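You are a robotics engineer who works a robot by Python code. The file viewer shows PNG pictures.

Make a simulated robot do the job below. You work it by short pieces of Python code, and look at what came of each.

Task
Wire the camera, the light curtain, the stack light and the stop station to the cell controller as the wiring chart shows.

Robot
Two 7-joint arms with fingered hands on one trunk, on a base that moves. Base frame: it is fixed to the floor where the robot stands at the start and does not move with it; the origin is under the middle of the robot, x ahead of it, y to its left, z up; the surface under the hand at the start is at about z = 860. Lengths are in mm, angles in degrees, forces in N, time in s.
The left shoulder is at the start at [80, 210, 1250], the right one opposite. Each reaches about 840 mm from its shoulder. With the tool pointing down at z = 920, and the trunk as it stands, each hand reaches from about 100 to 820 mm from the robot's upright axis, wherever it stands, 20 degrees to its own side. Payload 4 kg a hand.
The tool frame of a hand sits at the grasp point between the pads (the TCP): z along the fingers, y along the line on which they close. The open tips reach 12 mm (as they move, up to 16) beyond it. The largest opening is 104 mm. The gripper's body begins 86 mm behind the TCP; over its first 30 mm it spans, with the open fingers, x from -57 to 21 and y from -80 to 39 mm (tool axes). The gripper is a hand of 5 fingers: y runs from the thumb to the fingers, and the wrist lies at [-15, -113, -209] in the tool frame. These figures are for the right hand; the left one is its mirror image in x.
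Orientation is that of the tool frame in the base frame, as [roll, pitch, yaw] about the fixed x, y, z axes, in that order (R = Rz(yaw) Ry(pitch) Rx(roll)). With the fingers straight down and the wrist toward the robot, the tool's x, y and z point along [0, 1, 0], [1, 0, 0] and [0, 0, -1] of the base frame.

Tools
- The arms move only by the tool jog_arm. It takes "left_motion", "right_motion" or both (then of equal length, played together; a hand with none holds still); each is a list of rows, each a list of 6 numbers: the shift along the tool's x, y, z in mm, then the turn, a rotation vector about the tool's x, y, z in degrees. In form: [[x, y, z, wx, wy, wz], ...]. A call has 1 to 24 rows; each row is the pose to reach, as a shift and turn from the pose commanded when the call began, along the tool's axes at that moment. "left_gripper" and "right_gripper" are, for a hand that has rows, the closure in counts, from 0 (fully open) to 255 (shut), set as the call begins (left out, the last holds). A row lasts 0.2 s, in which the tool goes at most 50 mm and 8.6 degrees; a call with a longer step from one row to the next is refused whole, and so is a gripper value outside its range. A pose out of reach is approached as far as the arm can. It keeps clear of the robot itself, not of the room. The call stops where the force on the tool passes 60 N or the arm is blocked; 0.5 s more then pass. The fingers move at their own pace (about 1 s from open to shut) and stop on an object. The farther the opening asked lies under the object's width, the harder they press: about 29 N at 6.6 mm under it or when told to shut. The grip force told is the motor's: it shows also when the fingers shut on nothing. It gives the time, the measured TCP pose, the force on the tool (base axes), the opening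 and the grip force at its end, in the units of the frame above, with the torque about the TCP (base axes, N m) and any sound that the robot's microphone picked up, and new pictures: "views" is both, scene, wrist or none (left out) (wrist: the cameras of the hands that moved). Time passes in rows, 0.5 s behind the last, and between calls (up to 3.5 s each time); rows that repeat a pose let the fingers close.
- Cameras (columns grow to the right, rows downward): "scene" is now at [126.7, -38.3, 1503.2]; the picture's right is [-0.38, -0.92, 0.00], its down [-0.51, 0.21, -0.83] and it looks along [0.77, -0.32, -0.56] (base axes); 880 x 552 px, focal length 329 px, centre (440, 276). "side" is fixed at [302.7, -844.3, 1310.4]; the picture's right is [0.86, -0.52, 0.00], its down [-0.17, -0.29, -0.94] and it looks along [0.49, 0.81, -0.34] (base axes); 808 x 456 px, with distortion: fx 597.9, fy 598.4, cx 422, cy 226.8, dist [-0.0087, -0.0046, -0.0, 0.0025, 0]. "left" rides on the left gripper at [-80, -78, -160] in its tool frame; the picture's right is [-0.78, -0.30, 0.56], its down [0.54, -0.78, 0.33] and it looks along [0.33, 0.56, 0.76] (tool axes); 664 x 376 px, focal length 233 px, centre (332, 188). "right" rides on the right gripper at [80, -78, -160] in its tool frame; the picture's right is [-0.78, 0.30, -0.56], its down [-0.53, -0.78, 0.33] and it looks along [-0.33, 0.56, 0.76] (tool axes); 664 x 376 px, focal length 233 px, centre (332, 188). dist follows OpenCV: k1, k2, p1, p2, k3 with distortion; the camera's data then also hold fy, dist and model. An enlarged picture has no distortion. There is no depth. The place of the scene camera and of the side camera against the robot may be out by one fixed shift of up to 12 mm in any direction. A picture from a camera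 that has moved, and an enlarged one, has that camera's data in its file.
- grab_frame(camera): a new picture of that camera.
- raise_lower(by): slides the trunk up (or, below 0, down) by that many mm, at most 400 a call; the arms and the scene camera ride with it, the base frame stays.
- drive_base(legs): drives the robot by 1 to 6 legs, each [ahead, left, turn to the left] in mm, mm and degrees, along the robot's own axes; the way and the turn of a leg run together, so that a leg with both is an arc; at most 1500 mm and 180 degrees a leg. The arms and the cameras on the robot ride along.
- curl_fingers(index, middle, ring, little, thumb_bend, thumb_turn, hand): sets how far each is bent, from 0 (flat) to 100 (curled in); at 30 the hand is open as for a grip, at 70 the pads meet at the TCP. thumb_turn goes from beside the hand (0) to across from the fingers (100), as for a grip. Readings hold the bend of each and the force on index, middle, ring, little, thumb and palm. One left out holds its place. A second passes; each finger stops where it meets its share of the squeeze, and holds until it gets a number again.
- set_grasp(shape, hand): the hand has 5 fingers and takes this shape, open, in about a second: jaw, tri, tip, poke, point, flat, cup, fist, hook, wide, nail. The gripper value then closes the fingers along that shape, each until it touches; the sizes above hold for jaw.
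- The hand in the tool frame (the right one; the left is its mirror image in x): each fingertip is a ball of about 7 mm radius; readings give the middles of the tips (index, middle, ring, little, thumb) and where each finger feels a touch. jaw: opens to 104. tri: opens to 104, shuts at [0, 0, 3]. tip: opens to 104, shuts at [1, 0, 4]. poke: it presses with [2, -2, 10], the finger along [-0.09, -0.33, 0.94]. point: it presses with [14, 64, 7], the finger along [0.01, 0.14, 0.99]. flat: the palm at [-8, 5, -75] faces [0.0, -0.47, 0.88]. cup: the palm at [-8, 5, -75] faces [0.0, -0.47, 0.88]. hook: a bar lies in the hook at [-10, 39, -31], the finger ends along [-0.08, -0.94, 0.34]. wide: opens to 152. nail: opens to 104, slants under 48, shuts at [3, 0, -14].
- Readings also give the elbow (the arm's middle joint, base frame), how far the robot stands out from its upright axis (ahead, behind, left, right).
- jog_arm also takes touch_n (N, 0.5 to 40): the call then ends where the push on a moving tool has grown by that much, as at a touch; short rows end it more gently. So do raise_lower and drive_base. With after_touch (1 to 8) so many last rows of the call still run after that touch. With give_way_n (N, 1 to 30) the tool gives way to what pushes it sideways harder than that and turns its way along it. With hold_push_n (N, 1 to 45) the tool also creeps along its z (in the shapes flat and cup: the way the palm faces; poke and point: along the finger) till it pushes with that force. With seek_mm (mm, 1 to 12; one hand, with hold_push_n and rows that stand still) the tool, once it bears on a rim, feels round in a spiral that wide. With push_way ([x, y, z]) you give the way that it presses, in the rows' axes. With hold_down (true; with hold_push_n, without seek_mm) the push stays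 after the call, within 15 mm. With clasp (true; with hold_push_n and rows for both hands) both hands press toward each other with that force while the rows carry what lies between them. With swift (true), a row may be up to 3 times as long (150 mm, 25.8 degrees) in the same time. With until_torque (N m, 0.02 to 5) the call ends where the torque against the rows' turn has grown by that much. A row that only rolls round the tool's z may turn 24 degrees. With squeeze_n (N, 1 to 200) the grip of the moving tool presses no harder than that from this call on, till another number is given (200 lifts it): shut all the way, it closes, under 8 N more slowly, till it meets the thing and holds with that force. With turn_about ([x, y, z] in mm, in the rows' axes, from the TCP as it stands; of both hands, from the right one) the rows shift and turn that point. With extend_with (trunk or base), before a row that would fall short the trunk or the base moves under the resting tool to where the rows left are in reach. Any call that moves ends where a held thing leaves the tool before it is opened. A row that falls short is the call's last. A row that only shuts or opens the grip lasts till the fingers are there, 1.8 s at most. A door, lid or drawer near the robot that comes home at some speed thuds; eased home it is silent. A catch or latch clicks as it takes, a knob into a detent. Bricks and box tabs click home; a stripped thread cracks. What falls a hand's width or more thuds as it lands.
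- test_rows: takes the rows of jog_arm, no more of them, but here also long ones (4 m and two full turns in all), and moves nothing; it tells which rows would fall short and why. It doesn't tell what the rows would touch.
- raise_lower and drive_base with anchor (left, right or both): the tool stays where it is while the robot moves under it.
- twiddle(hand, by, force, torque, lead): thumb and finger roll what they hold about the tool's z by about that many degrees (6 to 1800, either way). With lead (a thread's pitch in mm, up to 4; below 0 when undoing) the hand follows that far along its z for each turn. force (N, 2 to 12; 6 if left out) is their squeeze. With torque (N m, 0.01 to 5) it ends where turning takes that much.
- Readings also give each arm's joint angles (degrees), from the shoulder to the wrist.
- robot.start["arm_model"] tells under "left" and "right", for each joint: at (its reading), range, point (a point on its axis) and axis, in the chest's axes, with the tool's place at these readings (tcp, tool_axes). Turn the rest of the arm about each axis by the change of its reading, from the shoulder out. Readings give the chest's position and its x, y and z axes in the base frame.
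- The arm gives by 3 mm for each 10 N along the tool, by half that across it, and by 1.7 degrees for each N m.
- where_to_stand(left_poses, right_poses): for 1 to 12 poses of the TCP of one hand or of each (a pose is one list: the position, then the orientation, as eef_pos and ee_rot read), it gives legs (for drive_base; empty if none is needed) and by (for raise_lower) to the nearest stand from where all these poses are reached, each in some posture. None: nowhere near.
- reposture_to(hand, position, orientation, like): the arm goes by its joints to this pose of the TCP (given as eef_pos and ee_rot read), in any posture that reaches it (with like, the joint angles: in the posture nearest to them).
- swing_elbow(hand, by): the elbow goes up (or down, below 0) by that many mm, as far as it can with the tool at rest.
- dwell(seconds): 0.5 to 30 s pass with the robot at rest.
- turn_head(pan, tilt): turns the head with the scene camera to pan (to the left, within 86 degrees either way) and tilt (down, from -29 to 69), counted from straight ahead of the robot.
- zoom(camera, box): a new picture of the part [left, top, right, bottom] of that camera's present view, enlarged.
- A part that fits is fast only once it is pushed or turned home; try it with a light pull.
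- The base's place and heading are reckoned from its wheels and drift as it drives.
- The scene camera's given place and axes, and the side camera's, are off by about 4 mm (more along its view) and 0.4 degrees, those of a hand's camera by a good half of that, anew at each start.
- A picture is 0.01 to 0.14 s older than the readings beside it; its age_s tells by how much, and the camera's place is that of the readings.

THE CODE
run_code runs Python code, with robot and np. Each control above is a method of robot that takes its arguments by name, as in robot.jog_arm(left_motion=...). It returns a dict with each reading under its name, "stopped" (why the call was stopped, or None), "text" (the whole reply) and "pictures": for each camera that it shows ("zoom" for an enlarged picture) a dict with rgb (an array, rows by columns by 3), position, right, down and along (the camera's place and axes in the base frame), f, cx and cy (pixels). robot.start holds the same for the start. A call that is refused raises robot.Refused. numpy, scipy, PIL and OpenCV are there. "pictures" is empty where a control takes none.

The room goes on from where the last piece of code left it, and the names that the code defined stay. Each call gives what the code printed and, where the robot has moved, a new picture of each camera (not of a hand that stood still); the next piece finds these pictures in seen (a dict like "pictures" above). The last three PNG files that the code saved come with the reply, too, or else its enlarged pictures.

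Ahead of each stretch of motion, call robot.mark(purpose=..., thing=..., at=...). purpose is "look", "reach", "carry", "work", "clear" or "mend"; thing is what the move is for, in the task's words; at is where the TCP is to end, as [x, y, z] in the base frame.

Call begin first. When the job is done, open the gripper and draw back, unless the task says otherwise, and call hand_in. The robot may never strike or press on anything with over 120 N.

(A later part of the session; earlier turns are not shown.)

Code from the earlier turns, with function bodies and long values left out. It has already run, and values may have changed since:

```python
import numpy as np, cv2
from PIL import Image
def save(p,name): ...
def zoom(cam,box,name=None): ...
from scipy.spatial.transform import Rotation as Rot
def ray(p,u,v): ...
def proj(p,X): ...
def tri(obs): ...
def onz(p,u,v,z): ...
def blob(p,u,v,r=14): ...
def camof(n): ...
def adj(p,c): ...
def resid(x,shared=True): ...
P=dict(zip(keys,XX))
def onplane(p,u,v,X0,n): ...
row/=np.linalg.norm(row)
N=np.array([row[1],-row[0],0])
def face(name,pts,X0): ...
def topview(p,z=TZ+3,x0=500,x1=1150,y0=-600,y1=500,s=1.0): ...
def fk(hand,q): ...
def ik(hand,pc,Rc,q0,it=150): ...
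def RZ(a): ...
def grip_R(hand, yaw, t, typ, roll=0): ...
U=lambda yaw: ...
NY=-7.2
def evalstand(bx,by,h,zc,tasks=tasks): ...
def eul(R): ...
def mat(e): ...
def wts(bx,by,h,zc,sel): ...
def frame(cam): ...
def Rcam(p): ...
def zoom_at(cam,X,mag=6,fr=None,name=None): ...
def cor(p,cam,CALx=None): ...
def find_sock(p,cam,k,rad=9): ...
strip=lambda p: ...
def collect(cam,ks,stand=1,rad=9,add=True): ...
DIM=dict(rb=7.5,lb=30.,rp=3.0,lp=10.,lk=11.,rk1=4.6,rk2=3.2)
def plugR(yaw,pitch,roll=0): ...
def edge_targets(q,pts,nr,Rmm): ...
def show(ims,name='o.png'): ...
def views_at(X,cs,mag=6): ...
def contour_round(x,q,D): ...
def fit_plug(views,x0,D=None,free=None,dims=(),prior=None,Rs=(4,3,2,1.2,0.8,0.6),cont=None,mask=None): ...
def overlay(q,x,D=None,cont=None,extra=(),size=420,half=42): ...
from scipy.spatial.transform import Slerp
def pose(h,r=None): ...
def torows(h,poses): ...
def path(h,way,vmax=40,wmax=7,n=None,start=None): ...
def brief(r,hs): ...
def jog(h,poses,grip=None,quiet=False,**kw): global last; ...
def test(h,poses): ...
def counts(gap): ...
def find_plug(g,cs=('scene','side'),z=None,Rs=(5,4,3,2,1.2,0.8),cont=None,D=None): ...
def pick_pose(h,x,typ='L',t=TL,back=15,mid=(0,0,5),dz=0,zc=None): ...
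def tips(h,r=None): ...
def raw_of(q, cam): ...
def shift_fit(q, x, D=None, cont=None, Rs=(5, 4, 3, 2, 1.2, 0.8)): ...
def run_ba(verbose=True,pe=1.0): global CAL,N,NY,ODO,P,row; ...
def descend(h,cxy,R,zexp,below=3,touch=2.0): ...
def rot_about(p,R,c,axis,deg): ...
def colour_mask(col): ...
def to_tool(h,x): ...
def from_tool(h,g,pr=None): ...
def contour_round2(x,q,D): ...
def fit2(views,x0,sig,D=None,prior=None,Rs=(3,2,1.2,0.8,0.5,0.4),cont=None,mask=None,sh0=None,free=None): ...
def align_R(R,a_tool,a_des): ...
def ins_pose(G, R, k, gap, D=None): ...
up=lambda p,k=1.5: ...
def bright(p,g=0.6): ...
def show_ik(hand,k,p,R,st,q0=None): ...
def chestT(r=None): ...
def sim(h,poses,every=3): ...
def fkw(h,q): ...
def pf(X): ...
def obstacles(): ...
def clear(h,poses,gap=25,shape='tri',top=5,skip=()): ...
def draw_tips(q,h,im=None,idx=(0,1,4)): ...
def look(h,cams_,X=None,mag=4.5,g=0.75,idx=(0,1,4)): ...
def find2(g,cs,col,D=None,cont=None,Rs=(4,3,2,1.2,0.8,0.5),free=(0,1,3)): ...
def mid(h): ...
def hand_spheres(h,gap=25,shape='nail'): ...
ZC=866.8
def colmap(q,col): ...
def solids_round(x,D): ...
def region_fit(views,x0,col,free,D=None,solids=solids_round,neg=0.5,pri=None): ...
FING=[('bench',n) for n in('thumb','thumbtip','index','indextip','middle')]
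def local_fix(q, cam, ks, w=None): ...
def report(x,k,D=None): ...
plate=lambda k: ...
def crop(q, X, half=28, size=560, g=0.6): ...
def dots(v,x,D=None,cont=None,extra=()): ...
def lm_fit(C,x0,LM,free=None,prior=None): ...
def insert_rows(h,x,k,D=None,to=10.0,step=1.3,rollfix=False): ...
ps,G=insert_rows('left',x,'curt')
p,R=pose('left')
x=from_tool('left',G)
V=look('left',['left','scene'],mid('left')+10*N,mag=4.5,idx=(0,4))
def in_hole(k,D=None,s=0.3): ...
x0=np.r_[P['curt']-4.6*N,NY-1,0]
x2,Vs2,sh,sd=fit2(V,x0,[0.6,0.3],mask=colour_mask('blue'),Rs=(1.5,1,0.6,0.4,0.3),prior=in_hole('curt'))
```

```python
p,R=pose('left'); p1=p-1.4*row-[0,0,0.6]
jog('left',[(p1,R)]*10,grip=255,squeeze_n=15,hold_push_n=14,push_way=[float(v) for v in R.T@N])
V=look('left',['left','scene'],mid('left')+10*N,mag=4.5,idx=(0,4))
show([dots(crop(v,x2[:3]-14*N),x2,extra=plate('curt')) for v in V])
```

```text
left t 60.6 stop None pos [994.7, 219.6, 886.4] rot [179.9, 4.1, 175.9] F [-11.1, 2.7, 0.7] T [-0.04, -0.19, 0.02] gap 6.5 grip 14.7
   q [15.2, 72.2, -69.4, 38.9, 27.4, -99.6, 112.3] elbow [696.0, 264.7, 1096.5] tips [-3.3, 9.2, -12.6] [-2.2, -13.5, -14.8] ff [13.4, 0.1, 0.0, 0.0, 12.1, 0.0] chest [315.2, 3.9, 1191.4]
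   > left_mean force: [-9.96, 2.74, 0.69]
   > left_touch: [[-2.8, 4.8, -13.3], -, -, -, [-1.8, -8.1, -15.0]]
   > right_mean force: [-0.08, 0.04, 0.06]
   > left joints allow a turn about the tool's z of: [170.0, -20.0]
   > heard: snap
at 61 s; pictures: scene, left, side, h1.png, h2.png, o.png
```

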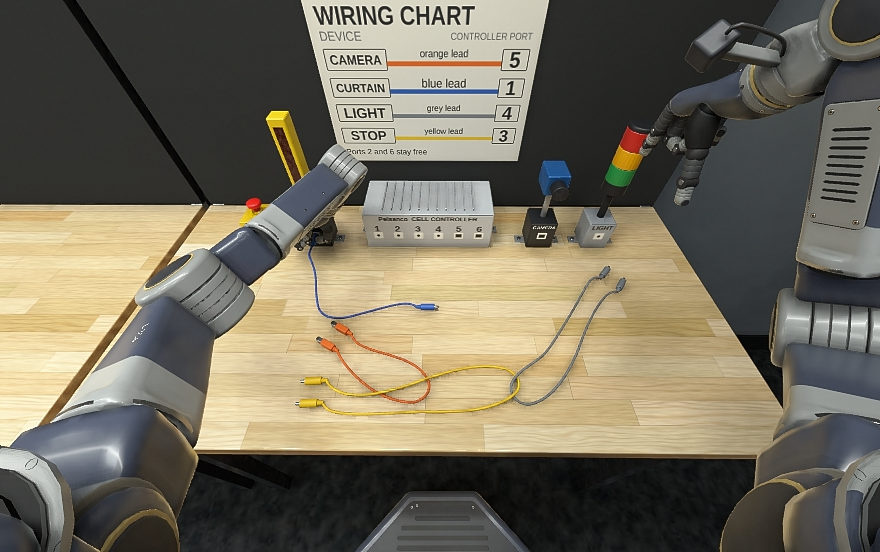

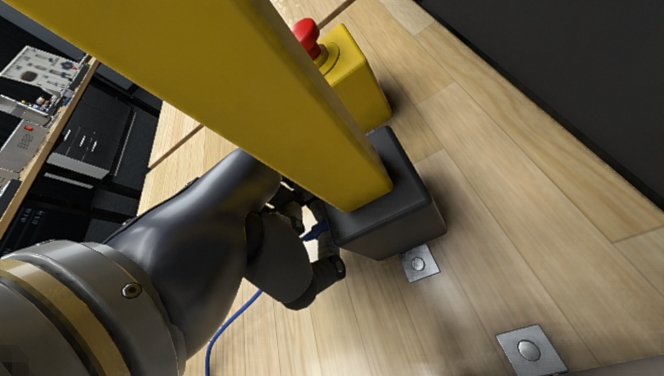

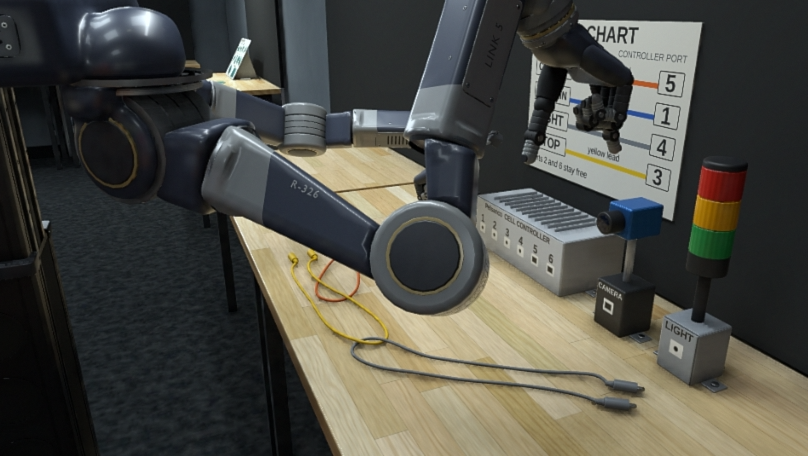

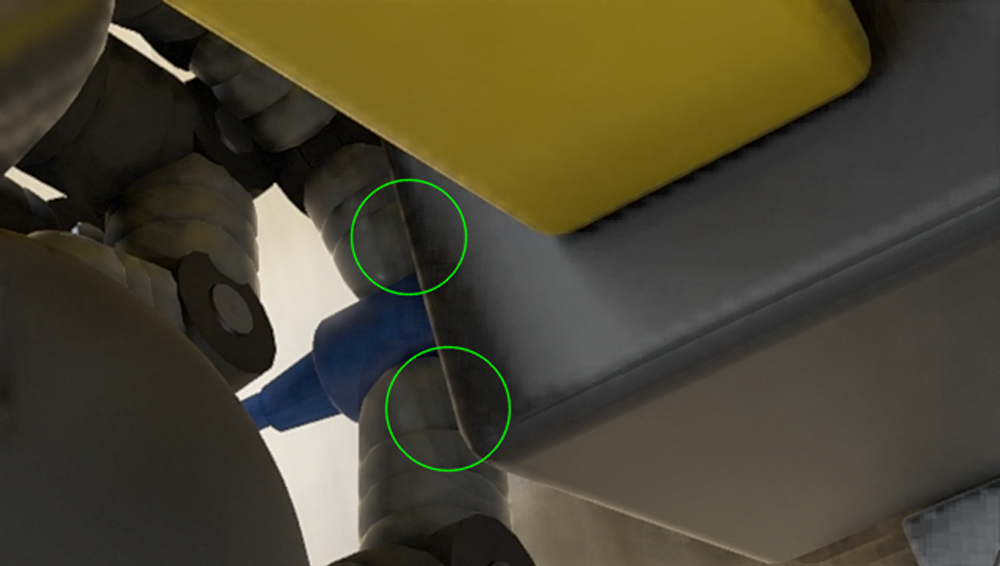

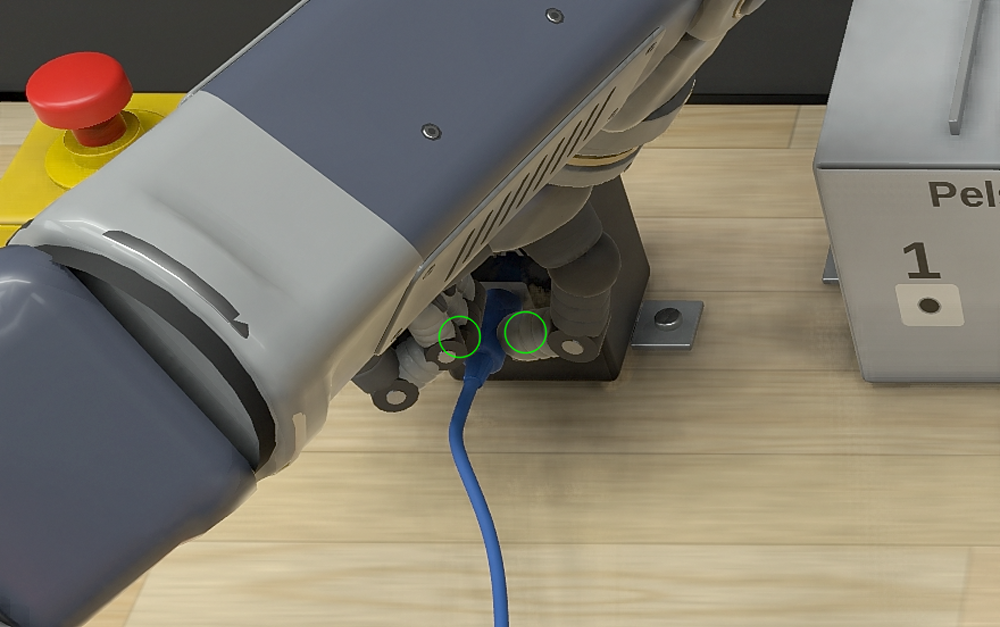

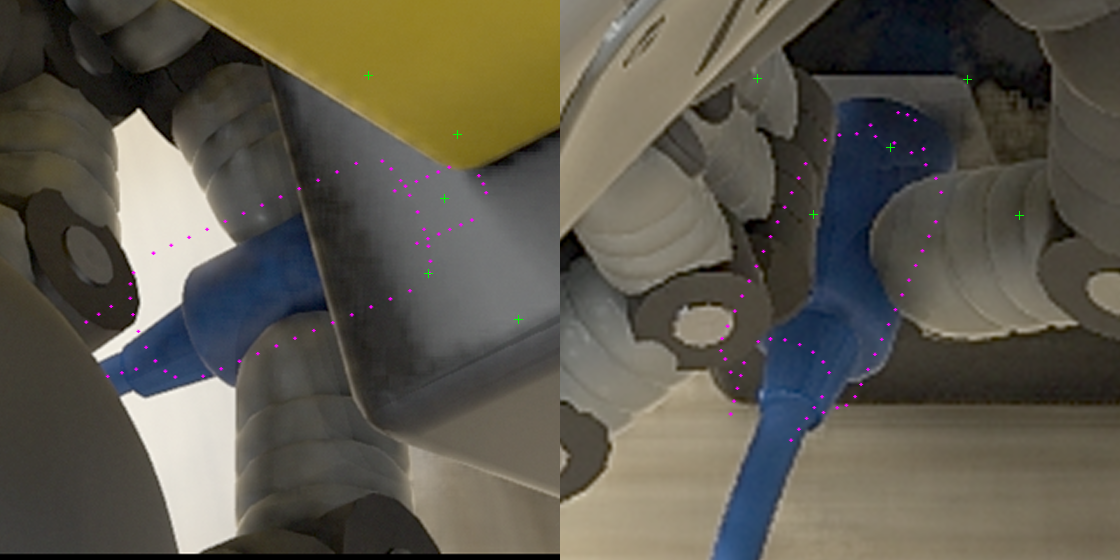

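```python
def check_seat(h,k,col,cs,D=None,cont=None,fix=(),roll=None):
    x0=np.r_[P[k],NY,0] if roll is None else np.r_[P[k],NY,0,roll]
    V=views_at(P[k]-14*N,cs); V=[local_fix(v,c,fix) if (fix and c in('scene','side')) else v for v,c in zip(V,cs)]
    show([dots(crop(v,P[k]-14*N),x0,D=D,cont=cont,extra=plate(k)) for v in V]); return V
p,R=pose('left')
jog('left',[(p,R)]*7,hold_push_n=3,push_way=[float(v) for v in R.T@-N])
V=check_seat('left','curt','blue',['left','scene'],fix=['p1'])
```

```text
left t 62.3 stop None pos [991.2, 218.1, 886.9] rot [179.9, 4.1, 175.4] F [3.2, -0.7, 0.8] T [-0.02, 0.05, -0.02] gap 5.9 grip 15.4
   q [16.7, 71.5, -69.4, 42.3, 27.0, -100.8, 112.7] elbow [692.8, 271.7, 1091.4] tips [-4.3, 9.9, -13.6] [-4.5, -13.7, -15.2] ff [13.8, 0.1, 0.0, 0.1, 14.2, 0.1] chest [318.5, 3.1, 1192.2]
   > left_mean force: [1.83, 1.22, 0.86]
   > left_touch: [[-4.5, 5.1, -12.7], -, -, -, [-4.2, -8.4, -14.2]]
   > right_mean force: [0.03, 0.01, 0.11]
   > left joints allow a turn about the tool's z of: [180.0, -20.0]
  fix scene p1 [ 0.44 -0.02]
at 62 s; pictures: scene, left, side, o.png
```

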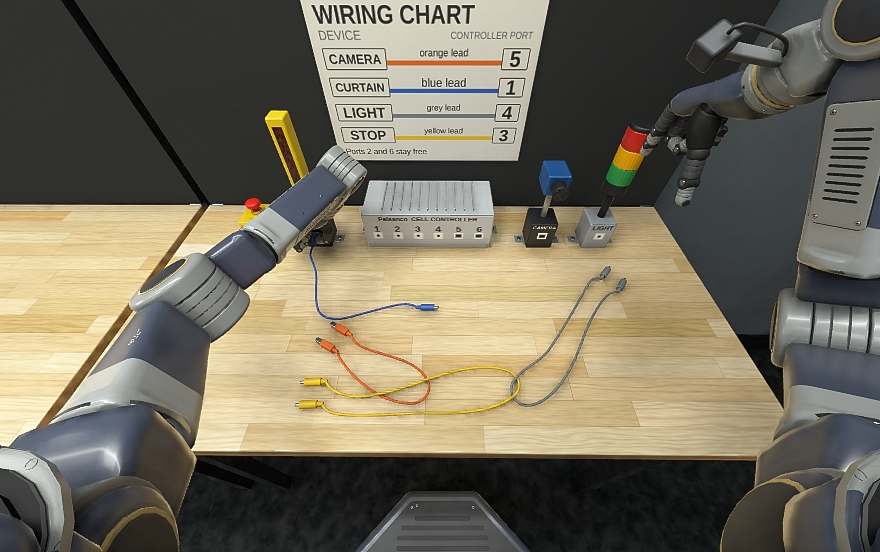

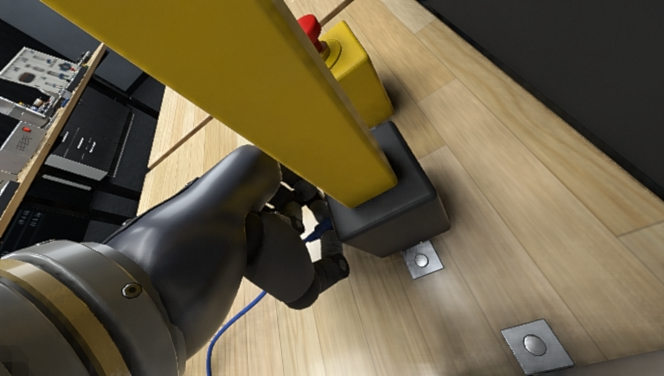

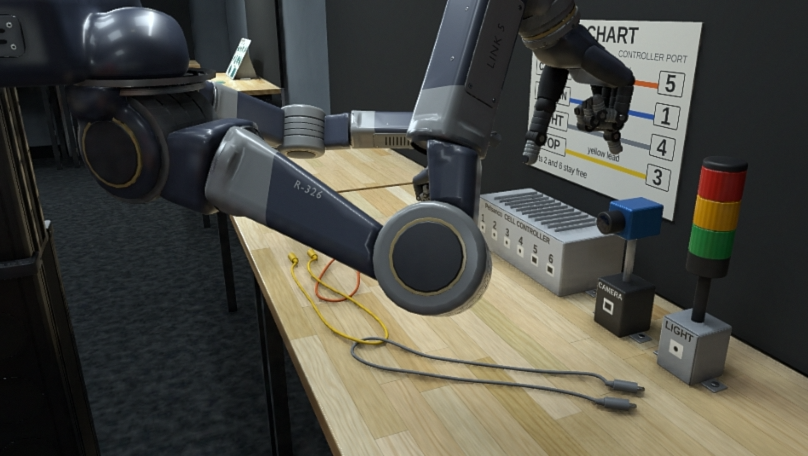

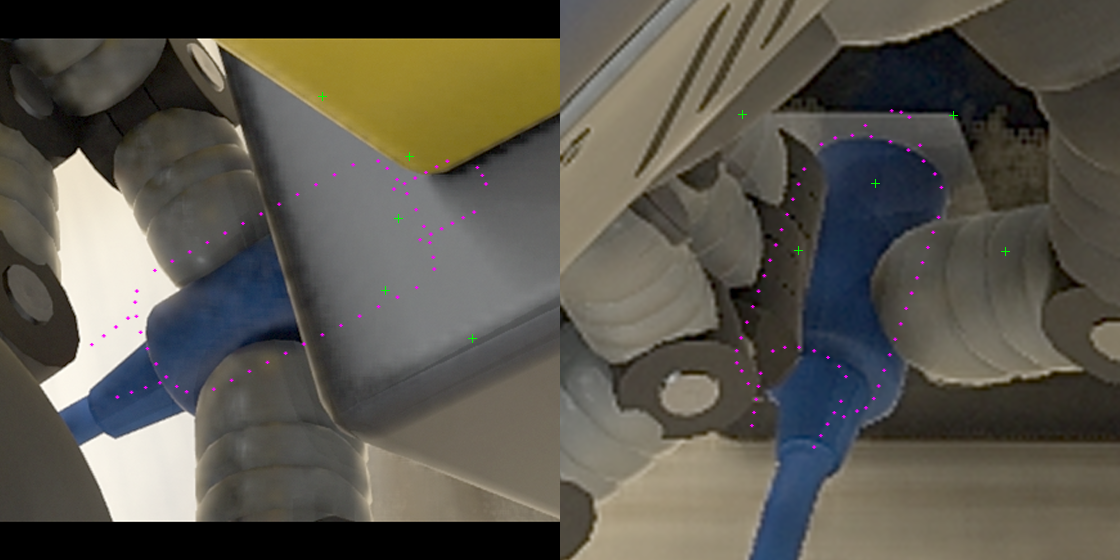

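```python
def find3(g,cs,col,D=None,cont=None,solids=solids_round,free=(0,1,3),mag=6):
    V=views_at(np.array(g[:3])-12*U(g[3]),cs,mag); xs=[];ims=[]
    for c,q in zip(cs,V):
        x1=region_fit([q],g,col,list(free),D=D,solids=solids)
        best=None
        for ds in(-1.5,0,1.5):
            xi=x1.copy(); xi[:3]+=ds*U(x1[3])
            x,Vs,sh,sd=fit2([q],xi,[0.02],D=D,free=list(free),Rs=(1.0,0.7,0.45),cont=cont,mask=colour_mask(col)); s=edge_score(q,x,D,cont)
            if best is None or s>best[0]: best=(s,x)
        x=best[1]; xs.append(x); ims.append(dots(crop(q,x[:3]-12*U(x[3]),half=34,size=480,g=0.8),x,D=D,cont=cont)); print(c,np.round(x,1),round(best[0],1))
    show(ims); return xs,V
def edge_score(q,x,D=None,cont=None):
    pts,nr,ids=(cont or contour_round2)(x,q,D or DIM); edge_targets(q,pts,nr,0.3); im=q['_f']; k=ids>=0
    uv=proj(q,pts); n=proj(q,pts+nr*0.1)-uv; n/=np.linalg.norm(n,axis=1,keepdims=True)+1e-9
    sc=q['f']/((pts.mean(0)-q['position'])@q['along']); d=max(0.9,0.25*sc)
    s=lambda S:cv2.remap(im,(S[None,:,0]-0.5).astype(np.float32),(S[None,:,1]-0.5).astype(np.float32),cv2.INTER_LINEAR,borderMode=cv2.BORDER_REPLICATE)[0]
    return float(np.sqrt(np.linalg.norm(s(uv+d*n)-s(uv-d*n),axis=1)[k]).mean())
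fs=cor(frame('scene'),'scene'); a=onz(fs,434,307.5,ZC); b=onz(fs,421,307,ZC); print(a,b)
xs,V=find3(np.r_[a,-95,0],['scene'],'blue'); bA=xs[0]
print('legs',onz(fs,285,488,0),onz(fs,232,486,0),'base front',onz(fs,440,491,250),onz(fs,440,491,150))
fsd=cor(frame('side'),'side'); print(proj(fsd,np.array([[317+d,2,900.] for d in(-100,0,50,100)])))
TI=10; MIDN={'left':np.array([-3.5,0,-14.3]),'right':np.array([3.5,0,-14.3])}
def pick_nail(h,x,t=None,back=18.3,yaw=None):
    R=grip_R(h,x[3] if yaw is None else yaw,TI if t is None else t,'I'); c=np.array(x[:3])-back*U(x[3]); c[2]=866.8
    return c-R@MIDN[h],R,c
def sock_nail(h,k,gap=-9.1,t=None,back=18.3):
    R=grip_R(h,NY,TI if t is None else t,'I'); return P[k]-N*(gap+9.1+back)-R@MIDN[h],R
pp,Rp,cp=pick_nail('left',bA); p,R=pose('left')
p1,R1=sock_nail('left','p1',10); p2,_=sock_nail('left','p1',-14)
test('left',[(p+[0,0,25]-20*N,R),(pp+[0,0,30],Rp),(pp,Rp),(pp+[0,0,35],Rp),(p1,R1),(p2,R1)])
clear('left',[(p2,R1)],13,'nail',skip=FING)
```

```text
[802.00854639 -35.20525104 866.8       ] [806.41519546  -9.07507213 866.8       ]
scene [801.9 -36.  866.8 -97.6   0. ] 5.8
legs [665.28581162 541.97920294   0.        ] [695.01853319 736.58431354   0.        ] base front [559.4280536  -17.38436791 250.        ] [570.91696328 -18.62030889 150.        ]
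[[ 31.32710036 348.38214035]
 [116.90379844 328.40309989]
 [155.97605022 319.28115295]
 [192.84970979 310.67249717]]
every row is in reach
left fingertips at the last pose, as now bent (base frame): [[979.0, 83.0, 900.0], [957.0, 74.0, 941.0], [940.0, 74.0, 945.0], [927.0, 75.0, 948.0], [976.0, 61.0, 901.0]]
clear: [(2.8, 0, 'ctrl', 'thumb'), (3.1, 0, 'ctrl', 'index'), (62.7, 0, 'curt', 'index'), (69.4, 0, 'wall', 'camera'), (78.7, 0, 'column', 'index')]
at 62 s; pictures: scene, side, o.png
```

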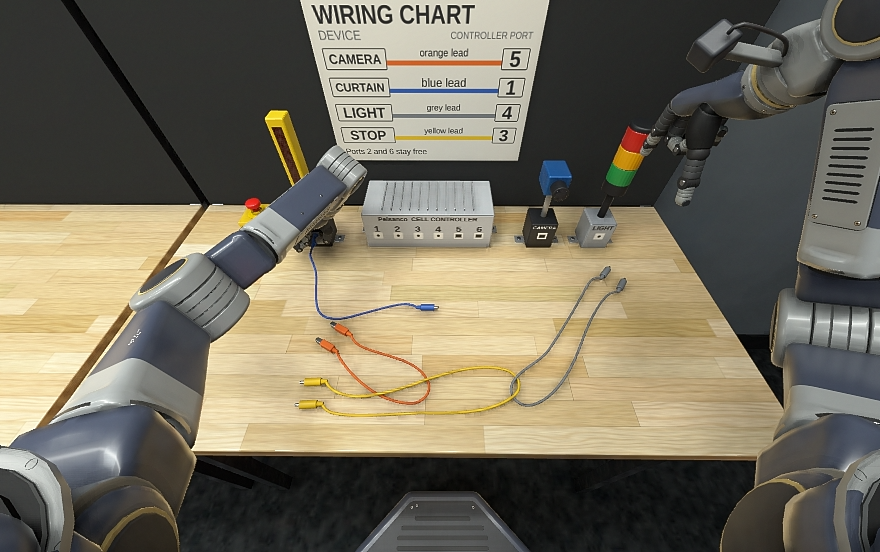

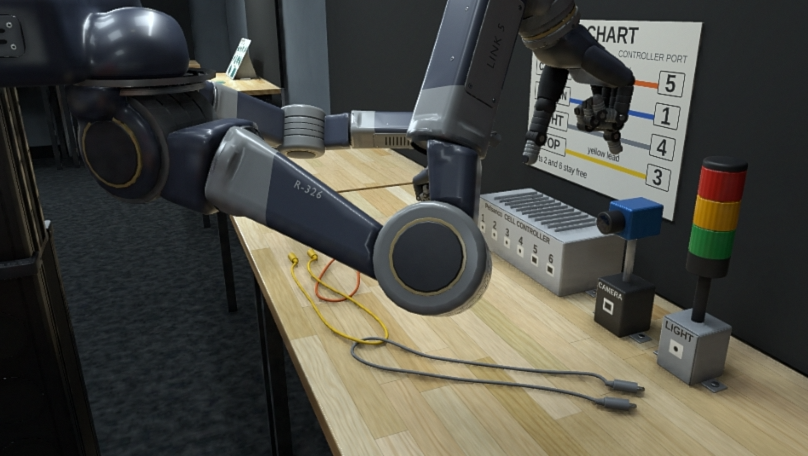

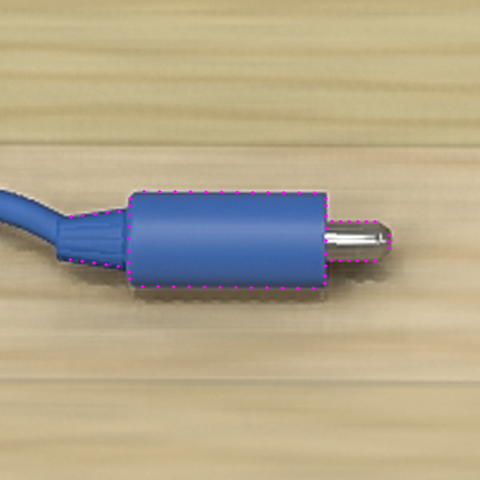

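```python
robot.mark(purpose='clear',thing='blue lead, plug in the light curtain',at=(pose('left')[0]+[0,0,24]-14*N).round().tolist())
p,R=pose('left')
jog('left',[(p+0.6*N,R)]*2+[(p+[0,0,5],R),(p+[0,0,14]-4*N,R),(p+[0,0,24]-14*N,R)],grip=counts(25),quiet=True)
robot.mark(purpose='reach',thing='blue lead, second plug',at=pp.round().tolist())
p,R=pose('left'); sl=Slerp([0,1],Rot.from_matrix([R,Rp]))
pa=path('left',[(p*0.65+pp*0.35+[0,0,25],sl(0.25).as_matrix()),(pp+[0,0,22],Rp)],vmax=35,wmax=7.5); clear('left',pa,25,'nail')
jog('left',pa)
xs,V=find3(bA,['left','scene'],'blue')
```

```text
clear: [(21.4, 14, 'bench', 'indextip'), (21.4, 14, 'bench', 'thumbtip'), (22.8, 14, 'bench', 'thumb'), (25.5, 14, 'bench', 'index'), (28.5, 0, 'curt', 'thumb')]
left t 68.1 stop None pos [806.8, -17.9, 874.3] rot [179.8, 10.0, 82.4] F [0.7, 0.4, 0.3] T [0.02, -0.01, -0.01] gap 25.1 grip 0.1
   q [34.6, 60.1, -92.6, 104.0, 28.2, -73.1, 74.9] elbow [637.5, 340.4, 1044.8] tips [-2.2, 19.8, -14.1] [-2.1, -19.9, -15.1] ff [0.1, 0.1, 0.0, 0.0, 0.1, 0.0] chest [317.3, 2.8, 1191.9]
   > left joints allow a turn about the tool's z of: [50.0, -120.0]
left [801.7 -36.5 866.8 -97.5   0. ] 4.6
scene [801.9 -36.3 866.8 -97.2   0. ] 3.6
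at 68 s; pictures: scene, left, side, o.png
```

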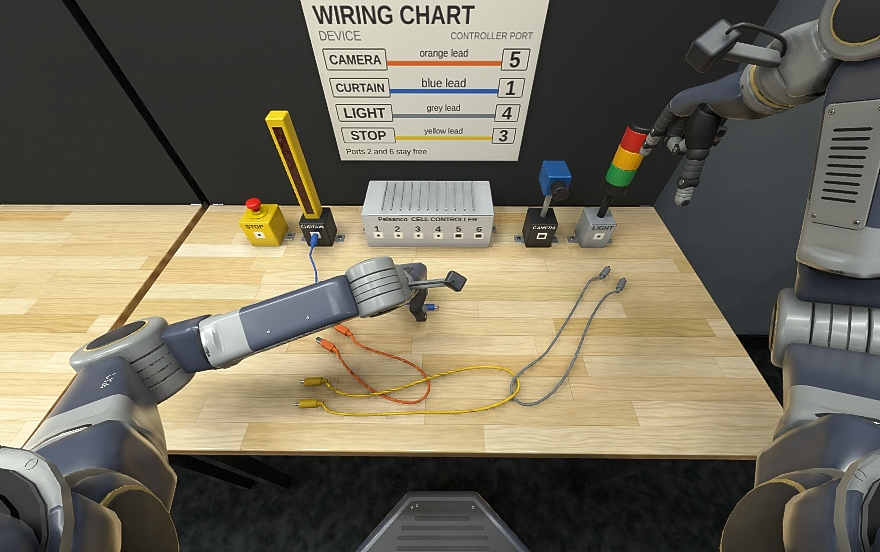

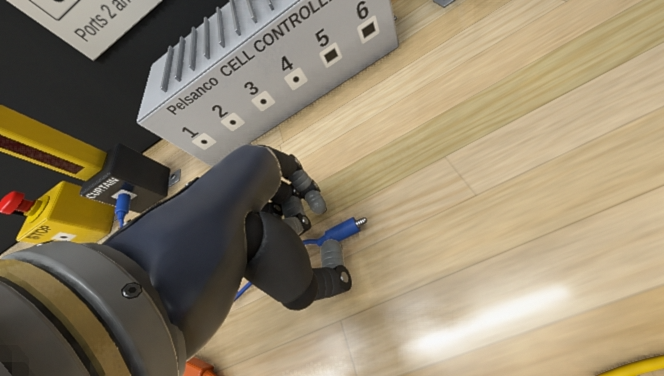

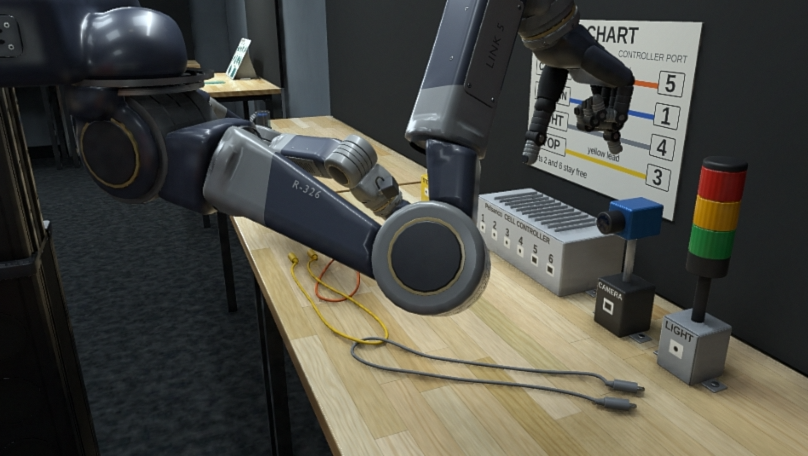

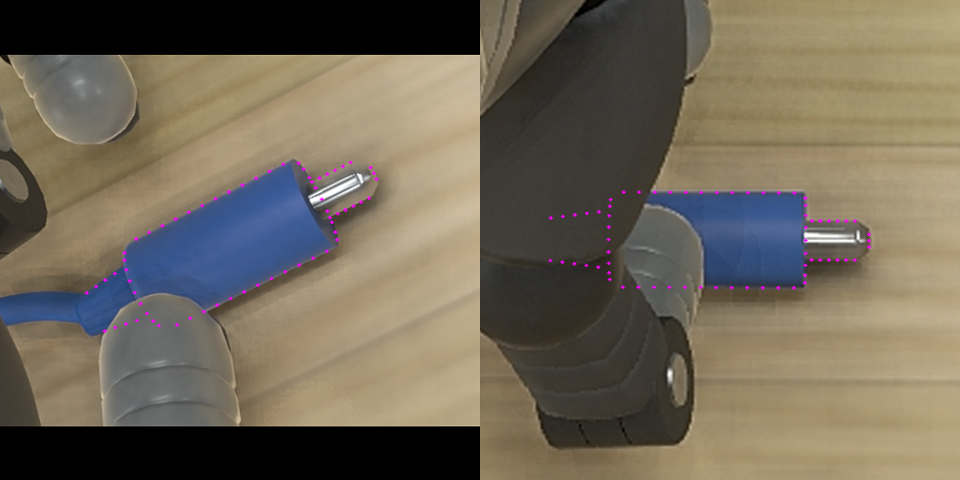

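```python
collect('left',['p1','p2','p3','p4','p5','p6'])
bA=np.mean(xs,0); pp,Rp,cp=pick_nail('left',bA)
def grab(h,cp,Rp,zexp=867.0,sq=5):
    descend(h,cp,Rp,zexp,below=3.2)
    p,R=pose(h); jog(h,[(p,R)]*5,grip=255,squeeze_n=sq,hold_push_n=3)
grab('left',cp,Rp)
xs,V=find3(bA,['left','scene'],'blue')
```

```text
left p1 area 36 off(left,up) [ 0.5 -0.6]
left p2 area 36 off(left,up) [ 0.4 -0.5]
left p3 area 36 off(left,up) [ 0.4 -0.3]
left p4 area 36 off(left,up) [ 0.3 -0.2]
left p5 area 122 off(left,up) [ 0.3 -0. ]
left p6 area 121 off(left,up) [0.4 0.1]
left t 70.9 stop stopped in row 12 (left hand): the force on the tool changed by as much as was asked; the commanded pose now lies on the row's line, as far along as the tool got pos [802.5, -19.0, 854.3] rot [-179.6, 10.1, 82.5] F [0.7, -0.1, -0.3] T [0.03, 0.0, 0.0] gap 25.1 grip 0.0
   q [34.8, 58.2, -95.1, 102.5, 25.9, -71.1, 75.9] elbow [634.5, 340.7, 1034.2] tips [-2.2, 19.8, -14.1] [-2.1, -19.9, -15.1] ff [0.0, 0.0, 0.1, 0.0, 0.1, 0.1] chest [317.3, 2.6, 1192.2]
   > left joints allow a turn about the tool's z of: [50.0, -120.0]
   > stopped in row 12 (left hand): the force on the tool changed by as much as was asked; the commanded pose now lies on the row's line, as far along as the tool got
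tips [[822.3 -21.3 868.4]
 [783.  -15.8 869.7]]
left t 73.5 stop None pos [802.8, -19.2, 853.9] rot [-179.8, 10.1, 82.5] F [-0.1, -1.1, 3.8] T [-0.03, 0.0, 0.03] gap 9.2 grip 4.9
   q [34.8, 58.0, -95.1, 102.3, 25.7, -70.9, 75.9] elbow [635.9, 338.4, 1032.7] tips [-4.7, 10.8, -13.7] [-3.1, -12.7, -16.3] ff [7.2, 0.1, 0.1, 0.0, 5.2, 0.0] chest [317.9, 3.7, 1193.2]
   > left_mean force: [0.17, 1.1, 3.32]
   > left_touch: [[-2.9, 7.9, -12.8], -, -, -, [-2.7, -7.6, -15.0]]
   > right_mean force: [0.21, 0.06, -0.04]
   > left joints allow a turn about the tool's z of: [50.0, -120.0]
left [797.3 -35.5 866.8 -98.7   0. ] 4.6
scene [798.3 -36.2 866.8 -98.6   0. ] 2.9
at 74 s; pictures: scene, left, side, o.png
```

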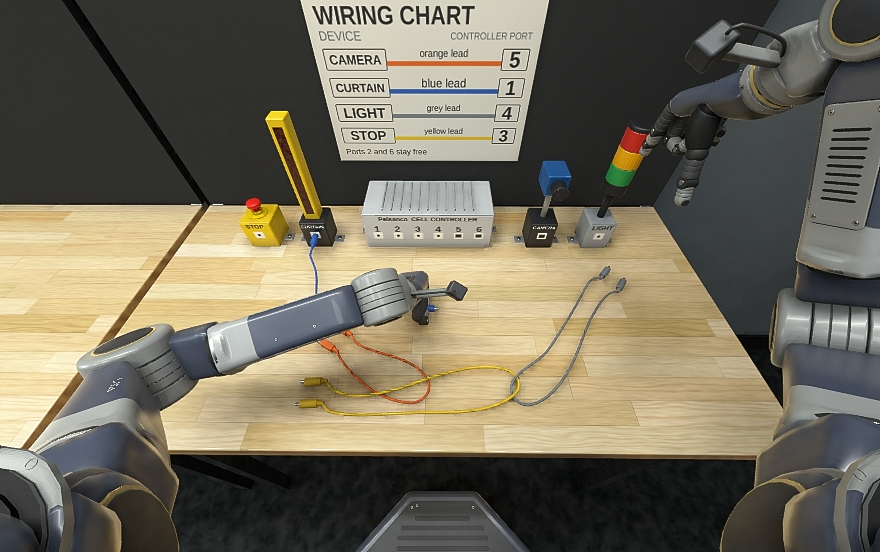

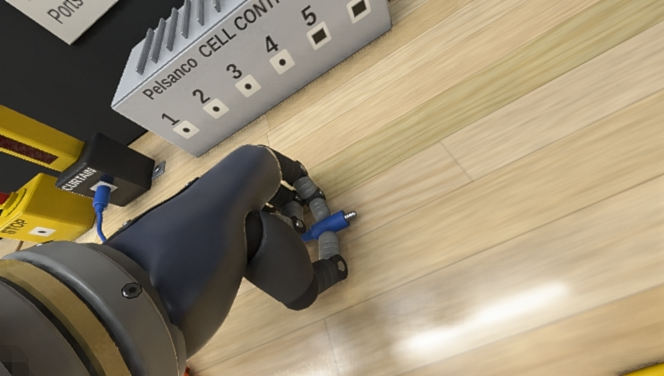

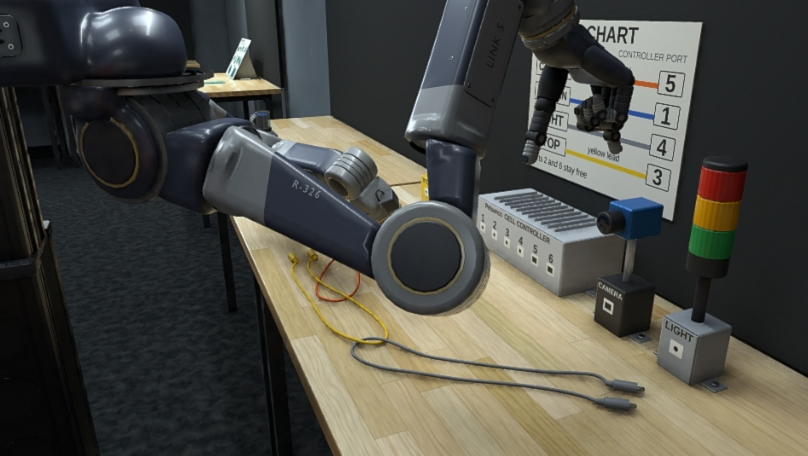

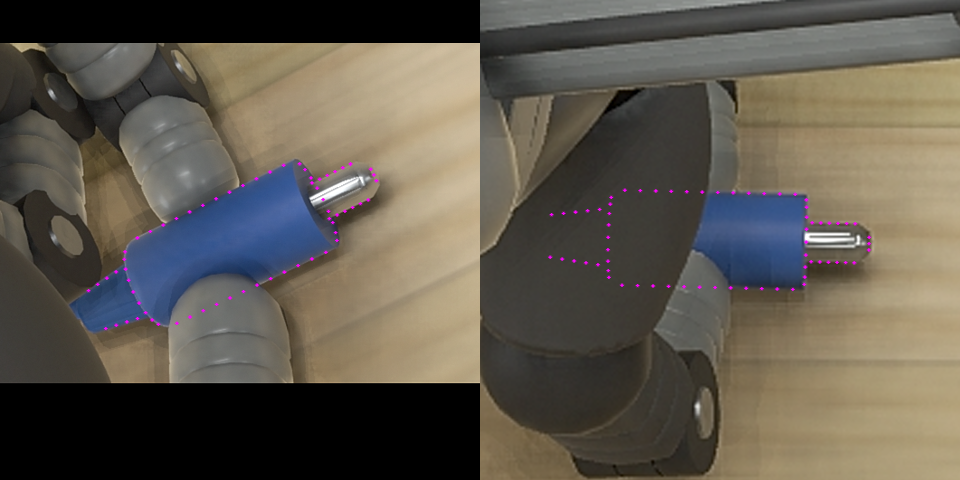

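```python
x=xs[0].copy(); G=to_tool('left',x); print(np.round(G[0],1),np.round(G[1][:,0],3))
G=(G[0]+[0,1.2,0],G[1])
p,R=pose('left'); Ri=RZ(NY-x[3])@R; pi_=ins_pose(G,Ri,'p1',9); print(pi_,eul(Ri))
robot.mark(purpose='carry',thing='blue lead, second plug, to port 1',at=pi_.round().tolist())
sl=Slerp([0,1],Rot.from_matrix([R,Ri]))
pa=[(p+[0,0,3],R),(p+[0,0,10],R)]+path('left',[(p*0.85+pi_*0.15+[0,0,24],sl(0.15).as_matrix()),(pi_-35*N-8*row,sl(0.85).as_matrix()),(pi_,Ri)],vmax=22,wmax=6.5,start=(p+[0,0,10],R))
print(len(pa)); clear('left',pa+[(pi_+23*N,Ri)],13,'nail',top=6,skip=FING); test('left',pa+[(pi_+24*N,Ri)])
jog('left',pa)
x=from_tool('left',G); report(x,'p1')
V=views_at(x[:3]-6*N,['left','scene','side'])
C=[crop(v,x[:3]-8*N,size=520) for v in V]; show([dots(c,x,extra=plate('p1')) for c in C])
```

```text
[-18.9  -3.3  -9.7] [-0.984 -0.02   0.175]
[958.28163323  78.08777304 887.22456163] [-179.8          10.1         173.80323057]
19
clear: [(-0.2, 19, 'ctrl', 'thumb'), (1.5, 19, 'ctrl', 'index'), (3.4, 19, 'ctrl', 'thumbtip'), (38.7, 16, 'ctrl', 'palm'), (54.5, 15, 'ctrl', 'indextip'), (60.6, 19, 'curt', 'index')]
every row is in reach
left fingertips at the last pose, as now bent (base frame): [[984.0, 86.0, 900.0], [963.0, 75.0, 940.0], [945.0, 74.0, 944.0], [933.0, 74.0, 947.0], [980.0, 62.0, 901.0]]
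left t 77.9 stop None pos [956.9, 77.4, 885.3] rot [-180.0, 10.0, 173.7] F [0.4, 0.1, 0.0] T [0.01, -0.02, 0.05] gap 8.8 grip 4.9
   q [2.2, 68.1, -65.4, 46.6, 22.2, -107.0, 127.1] elbow [697.4, 201.2, 1070.7] tips [-3.1, 11.4, -12.0] [-5.0, -12.9, -14.4] ff [3.9, 0.0, 0.0, 0.0, 4.0, 0.0] chest [318.2, 2.5, 1192.6]
   > left_touch: [[-2.5, 6.3, -14.0], -, -, -, [-3.2, -7.9, -13.6]]
   > left joints allow a turn about the tool's z of: [130.0, -40.0]
tip vs p1 depth -10.3 left -0.9 up -2.0 | yaw -0.1 pitch -0.1 roll 0.2
at 78 s; pictures: scene, left, side, o.png
```

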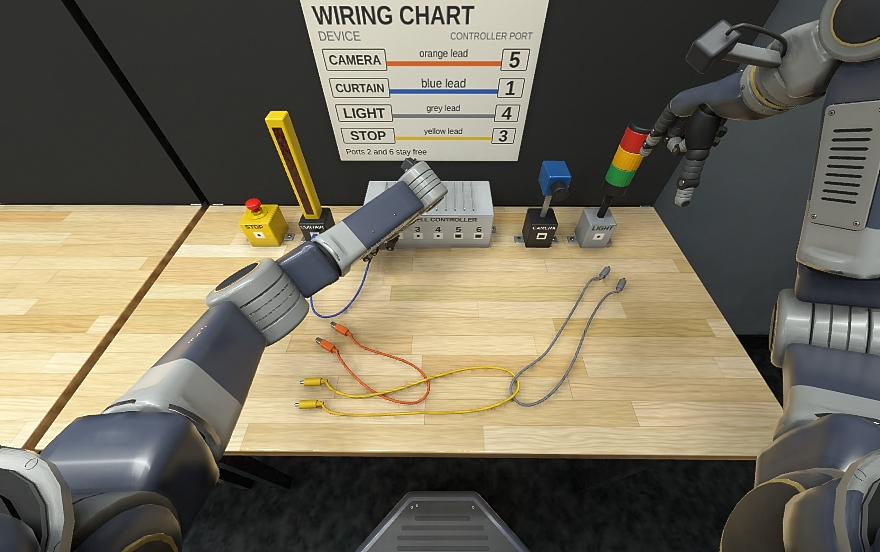

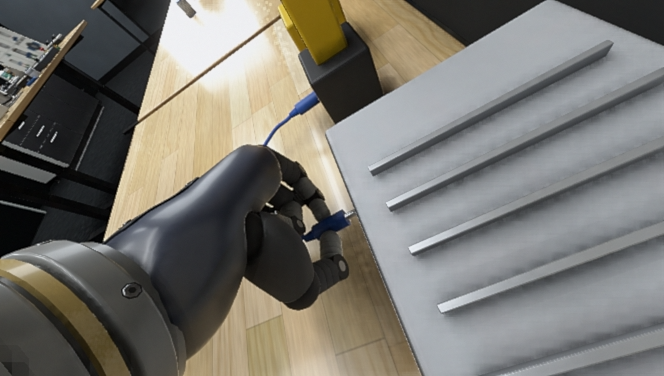

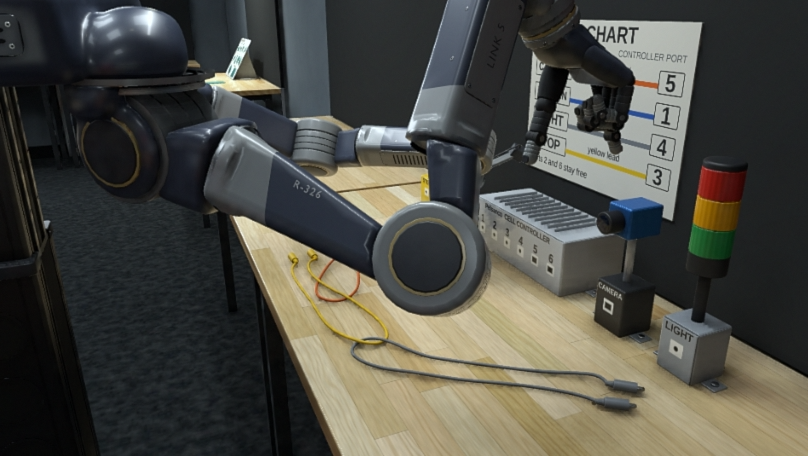

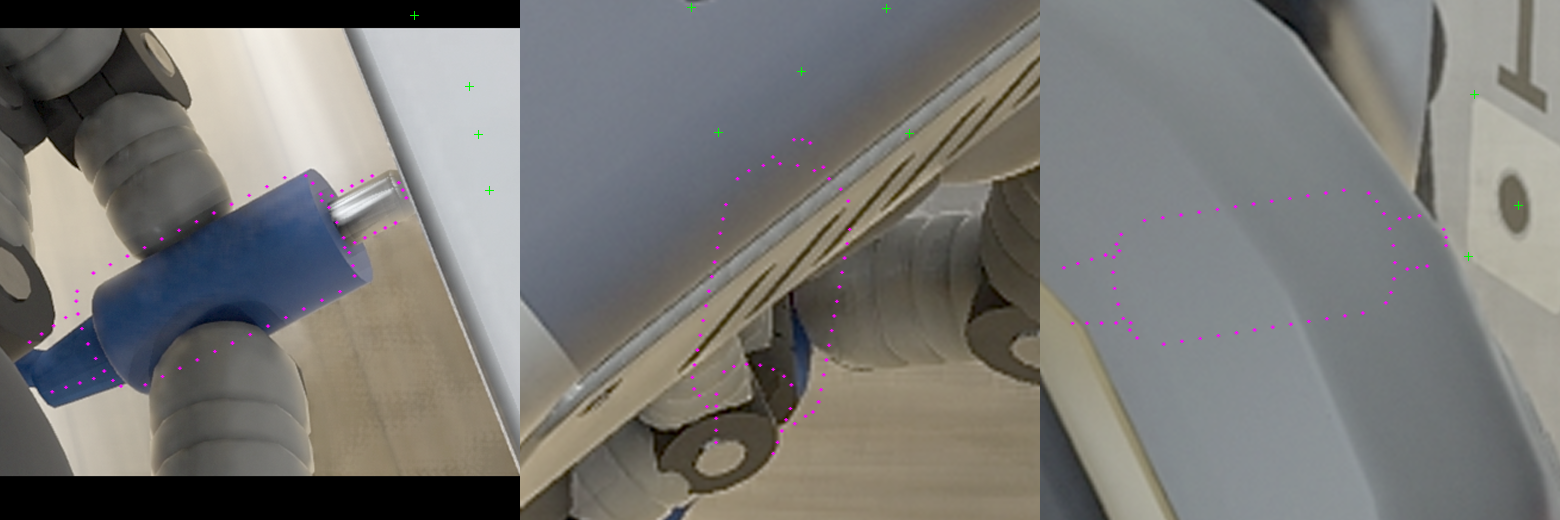

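```python
def pinch_prior(h,zt=-13.8,sz=0.5,pitch0=0,sp=4.0):
    p,R=pose(h); xm=MIDN[h][0]
    def f(x):
        c=R.T@(x[:3]-p); a=R.T@plugR(*x[3:])[:,0]; m=c+a*(xm-c[0])/a[0]
        return [(m[2]-zt)/sz,(x[4]-pitch0)/sp]
    return f
def inhand(h,views,x0,col,sig,D=None,cont=None,prior=None,solids=solids_round,free=None,starts=None):
    best=None; a=plugR(*x0[3:])[:,0]; l=np.cross([0,0,1],a)
    for ds,dl in starts or [(0,0),(1.5,0),(-1.5,0),(3,0),(0,1.3),(0,-1.3),(1.5,1.3),(1.5,-1.3)]:
        xi=np.array(x0,float); xi[:3]+=ds*a+dl*l
        x,Vs,sh,sd=fit2(views,xi,sig,D=D,cont=cont,mask=colour_mask(col),Rs=(1.3,0.9,0.6,0.4,0.3),prior=prior,free=free)
        s=sum(edge_score(v,x,D,cont) for v in Vs)
        if best is None or s>best[0]: best=(s,x,Vs,sh,sd)
    s,x,Vs,sh,sd=best; print('fit',np.round(x,1),'score',round(s,2),'shift',np.round(sh,2).tolist(),'sd',np.round(sd,2)); return x,Vs
x,Vs=inhand('left',V[:1],x[:5],'blue',[0.02],prior=pinch_prior('left')); report(x,'p1'); print(to_tool('left',x)[0])
q=cor(zoom_at('left',P['p1']+20*row+[0,0,61],3),'left')
cn=[P['p3']+a*row+b*N+[0,0,61.5] for a in(121,100,80) for b in(0,)]+[P['p3']+121*row+b*N+[0,0,61.5] for b in(20,40)]
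im=dots(dict(q,rgb=np.asarray(q['rgb']).astype(np.uint8)),x,extra=cn); Image.fromarray(cv2.resize(im,None,fx=1.5,fy=1.5)).save('h1.png')
show([dots(crop(Vs[0],x[:3]-10*N,half=26,size=700),x)])
```

```text
fit [975.4  72.  899.5  -5.1   0.2] score 5.16 shift [[-0.0, -0.0]] sd [0.09 0.24 0.46 0.64 1.26]
tip vs p1 depth -8.2 left -1.7 up -0.6 | yaw 2.2 pitch 0.2 
[-21.17792128  -3.32788266 -10.68531918]
at 78 s; pictures: h1.png, o.png
```

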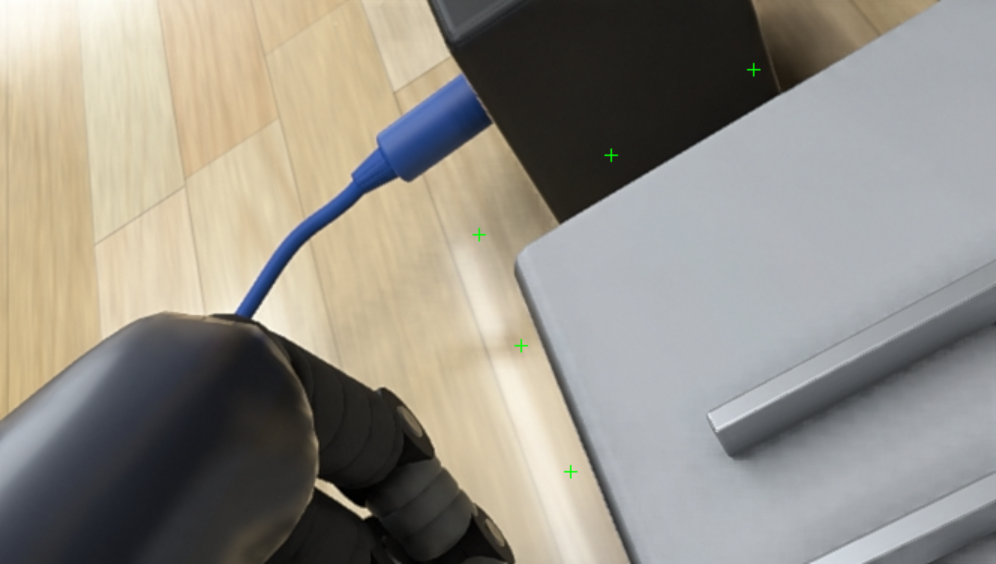

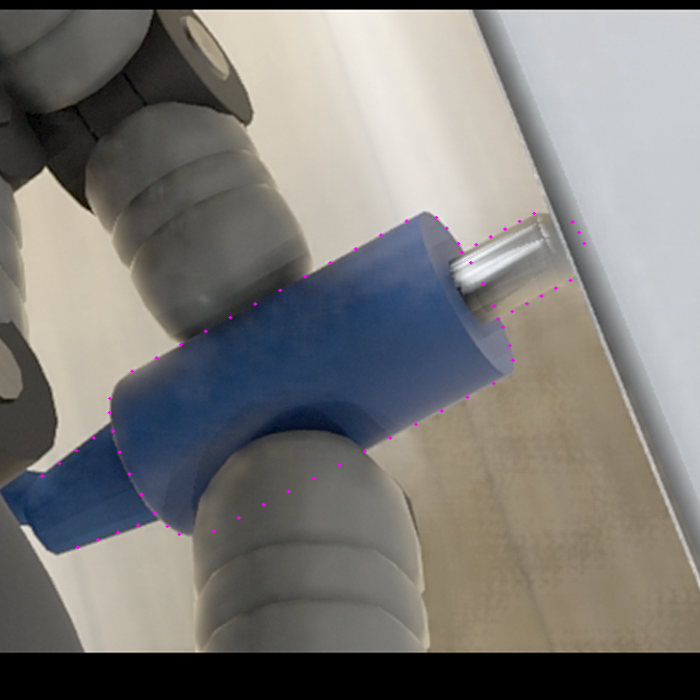

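```python
c=crop(Vs[0],x[:3]-10*N,half=26,size=700)
print('cam',pf(q['position']))
for u,v in[(475,15),(580,285),(695,575)]: print('crop edge',np.round(pf(onz(c,u,v,958)),1),np.round(pf(onz(c,u,v,900)),1))
for u,v in[(515,268),(548,345),(592,471),(630,560),(560,225),(700,142)]: print('edge',np.round(pf(onz(q,u/1.5,v/1.5,958)),1))
print(pf(x[:3]),pf(P['p1']))
```

```text
cam [ 19.75905934  13.89135373 194.72081248]
crop edge [ 1.8 74.4 97.9] [ -9.  110.7  39.9]
crop edge [ 1.6 59.2 97.9] [-9.2 86.4 39.9]
crop edge [ 1.6 45.1 97.9] [-9.3 63.8 39.9]
edge [  2.2 116.   97.9]
edge [  2.4 101.3  97.9]
edge [ 1.6 81.3 97.9]
edge [ 1.8 68.7 97.9]
edge [  9.9 118.6  97.9]
edge [ 30.5 118.7  97.9]
[-17.27888606  89.99980196  39.40049261] [-0.01563234 92.07108047 40.02043776]
at 78 s; pictures: none, as the robot has not moved
```

```python
xc=x.copy(); tip=x[:3]+9.1*plugR(*x[3:])[:,0]+1.7*row; xc[3]-=0.7; xc[:3]=tip-9.1*plugR(*xc[3:])[:,0]; report(xc,'p1')
robot.mark(purpose='work',thing='blue lead into port 1',at=(P['p1']-21*N-[0,0,14]).round().tolist())
ps,G=insert_rows('left',xc,'p1',to=8); print(len(ps))
jog('left',ps,touch_n=4)
xc=from_tool('left',G); report(xc,'p1')
V=views_at(xc[:3]-6*N,['left','scene','side'])
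show([dots(crop(v,xc[:3]-8*N,size=520),xc,extra=plate('p1')) for v in V])
```

```text
tip vs p1 depth -8.2 left -0.0 up -0.6 | yaw 1.5 pitch 0.2 
11
left t 80.7 stop stopped in row 11 (left hand): the force on the tool changed by as much as was asked; the commanded pose now lies on the row's line, as far along as the tool got pos [970.7, 76.7, 884.1] rot [-179.9, 9.8, 172.3] F [-1.4, 0.4, 0.1] T [-0.02, -0.06, -0.03] gap 8.8 grip 4.8
   q [0.9, 69.2, -65.0, 42.6, 22.0, -104.2, 124.7] elbow [698.7, 192.2, 1078.7] tips [-3.1, 11.4, -12.0] [-2.8, -12.6, -14.9] ff [4.1, 0.0, 0.0, 0.0, 4.6, 0.1] chest [317.9, 2.4, 1192.5]
   > left_touch: [[-3.1, 6.3, -13.8], -, -, -, [-3.0, -8.2, -13.5]]
   > left joints allow a turn about the tool's z of: [200.0, -30.0]
   > stopped in row 11 (left hand): the force on the tool changed by as much as was asked; the commanded pose now lies on the row's line, as far along as the tool got
tip vs p1 depth 5.6 left 0.4 up -1.9 | yaw 0.1 pitch -0.0 roll -0.1
at 81 s; pictures: scene, left, side, o.png
```

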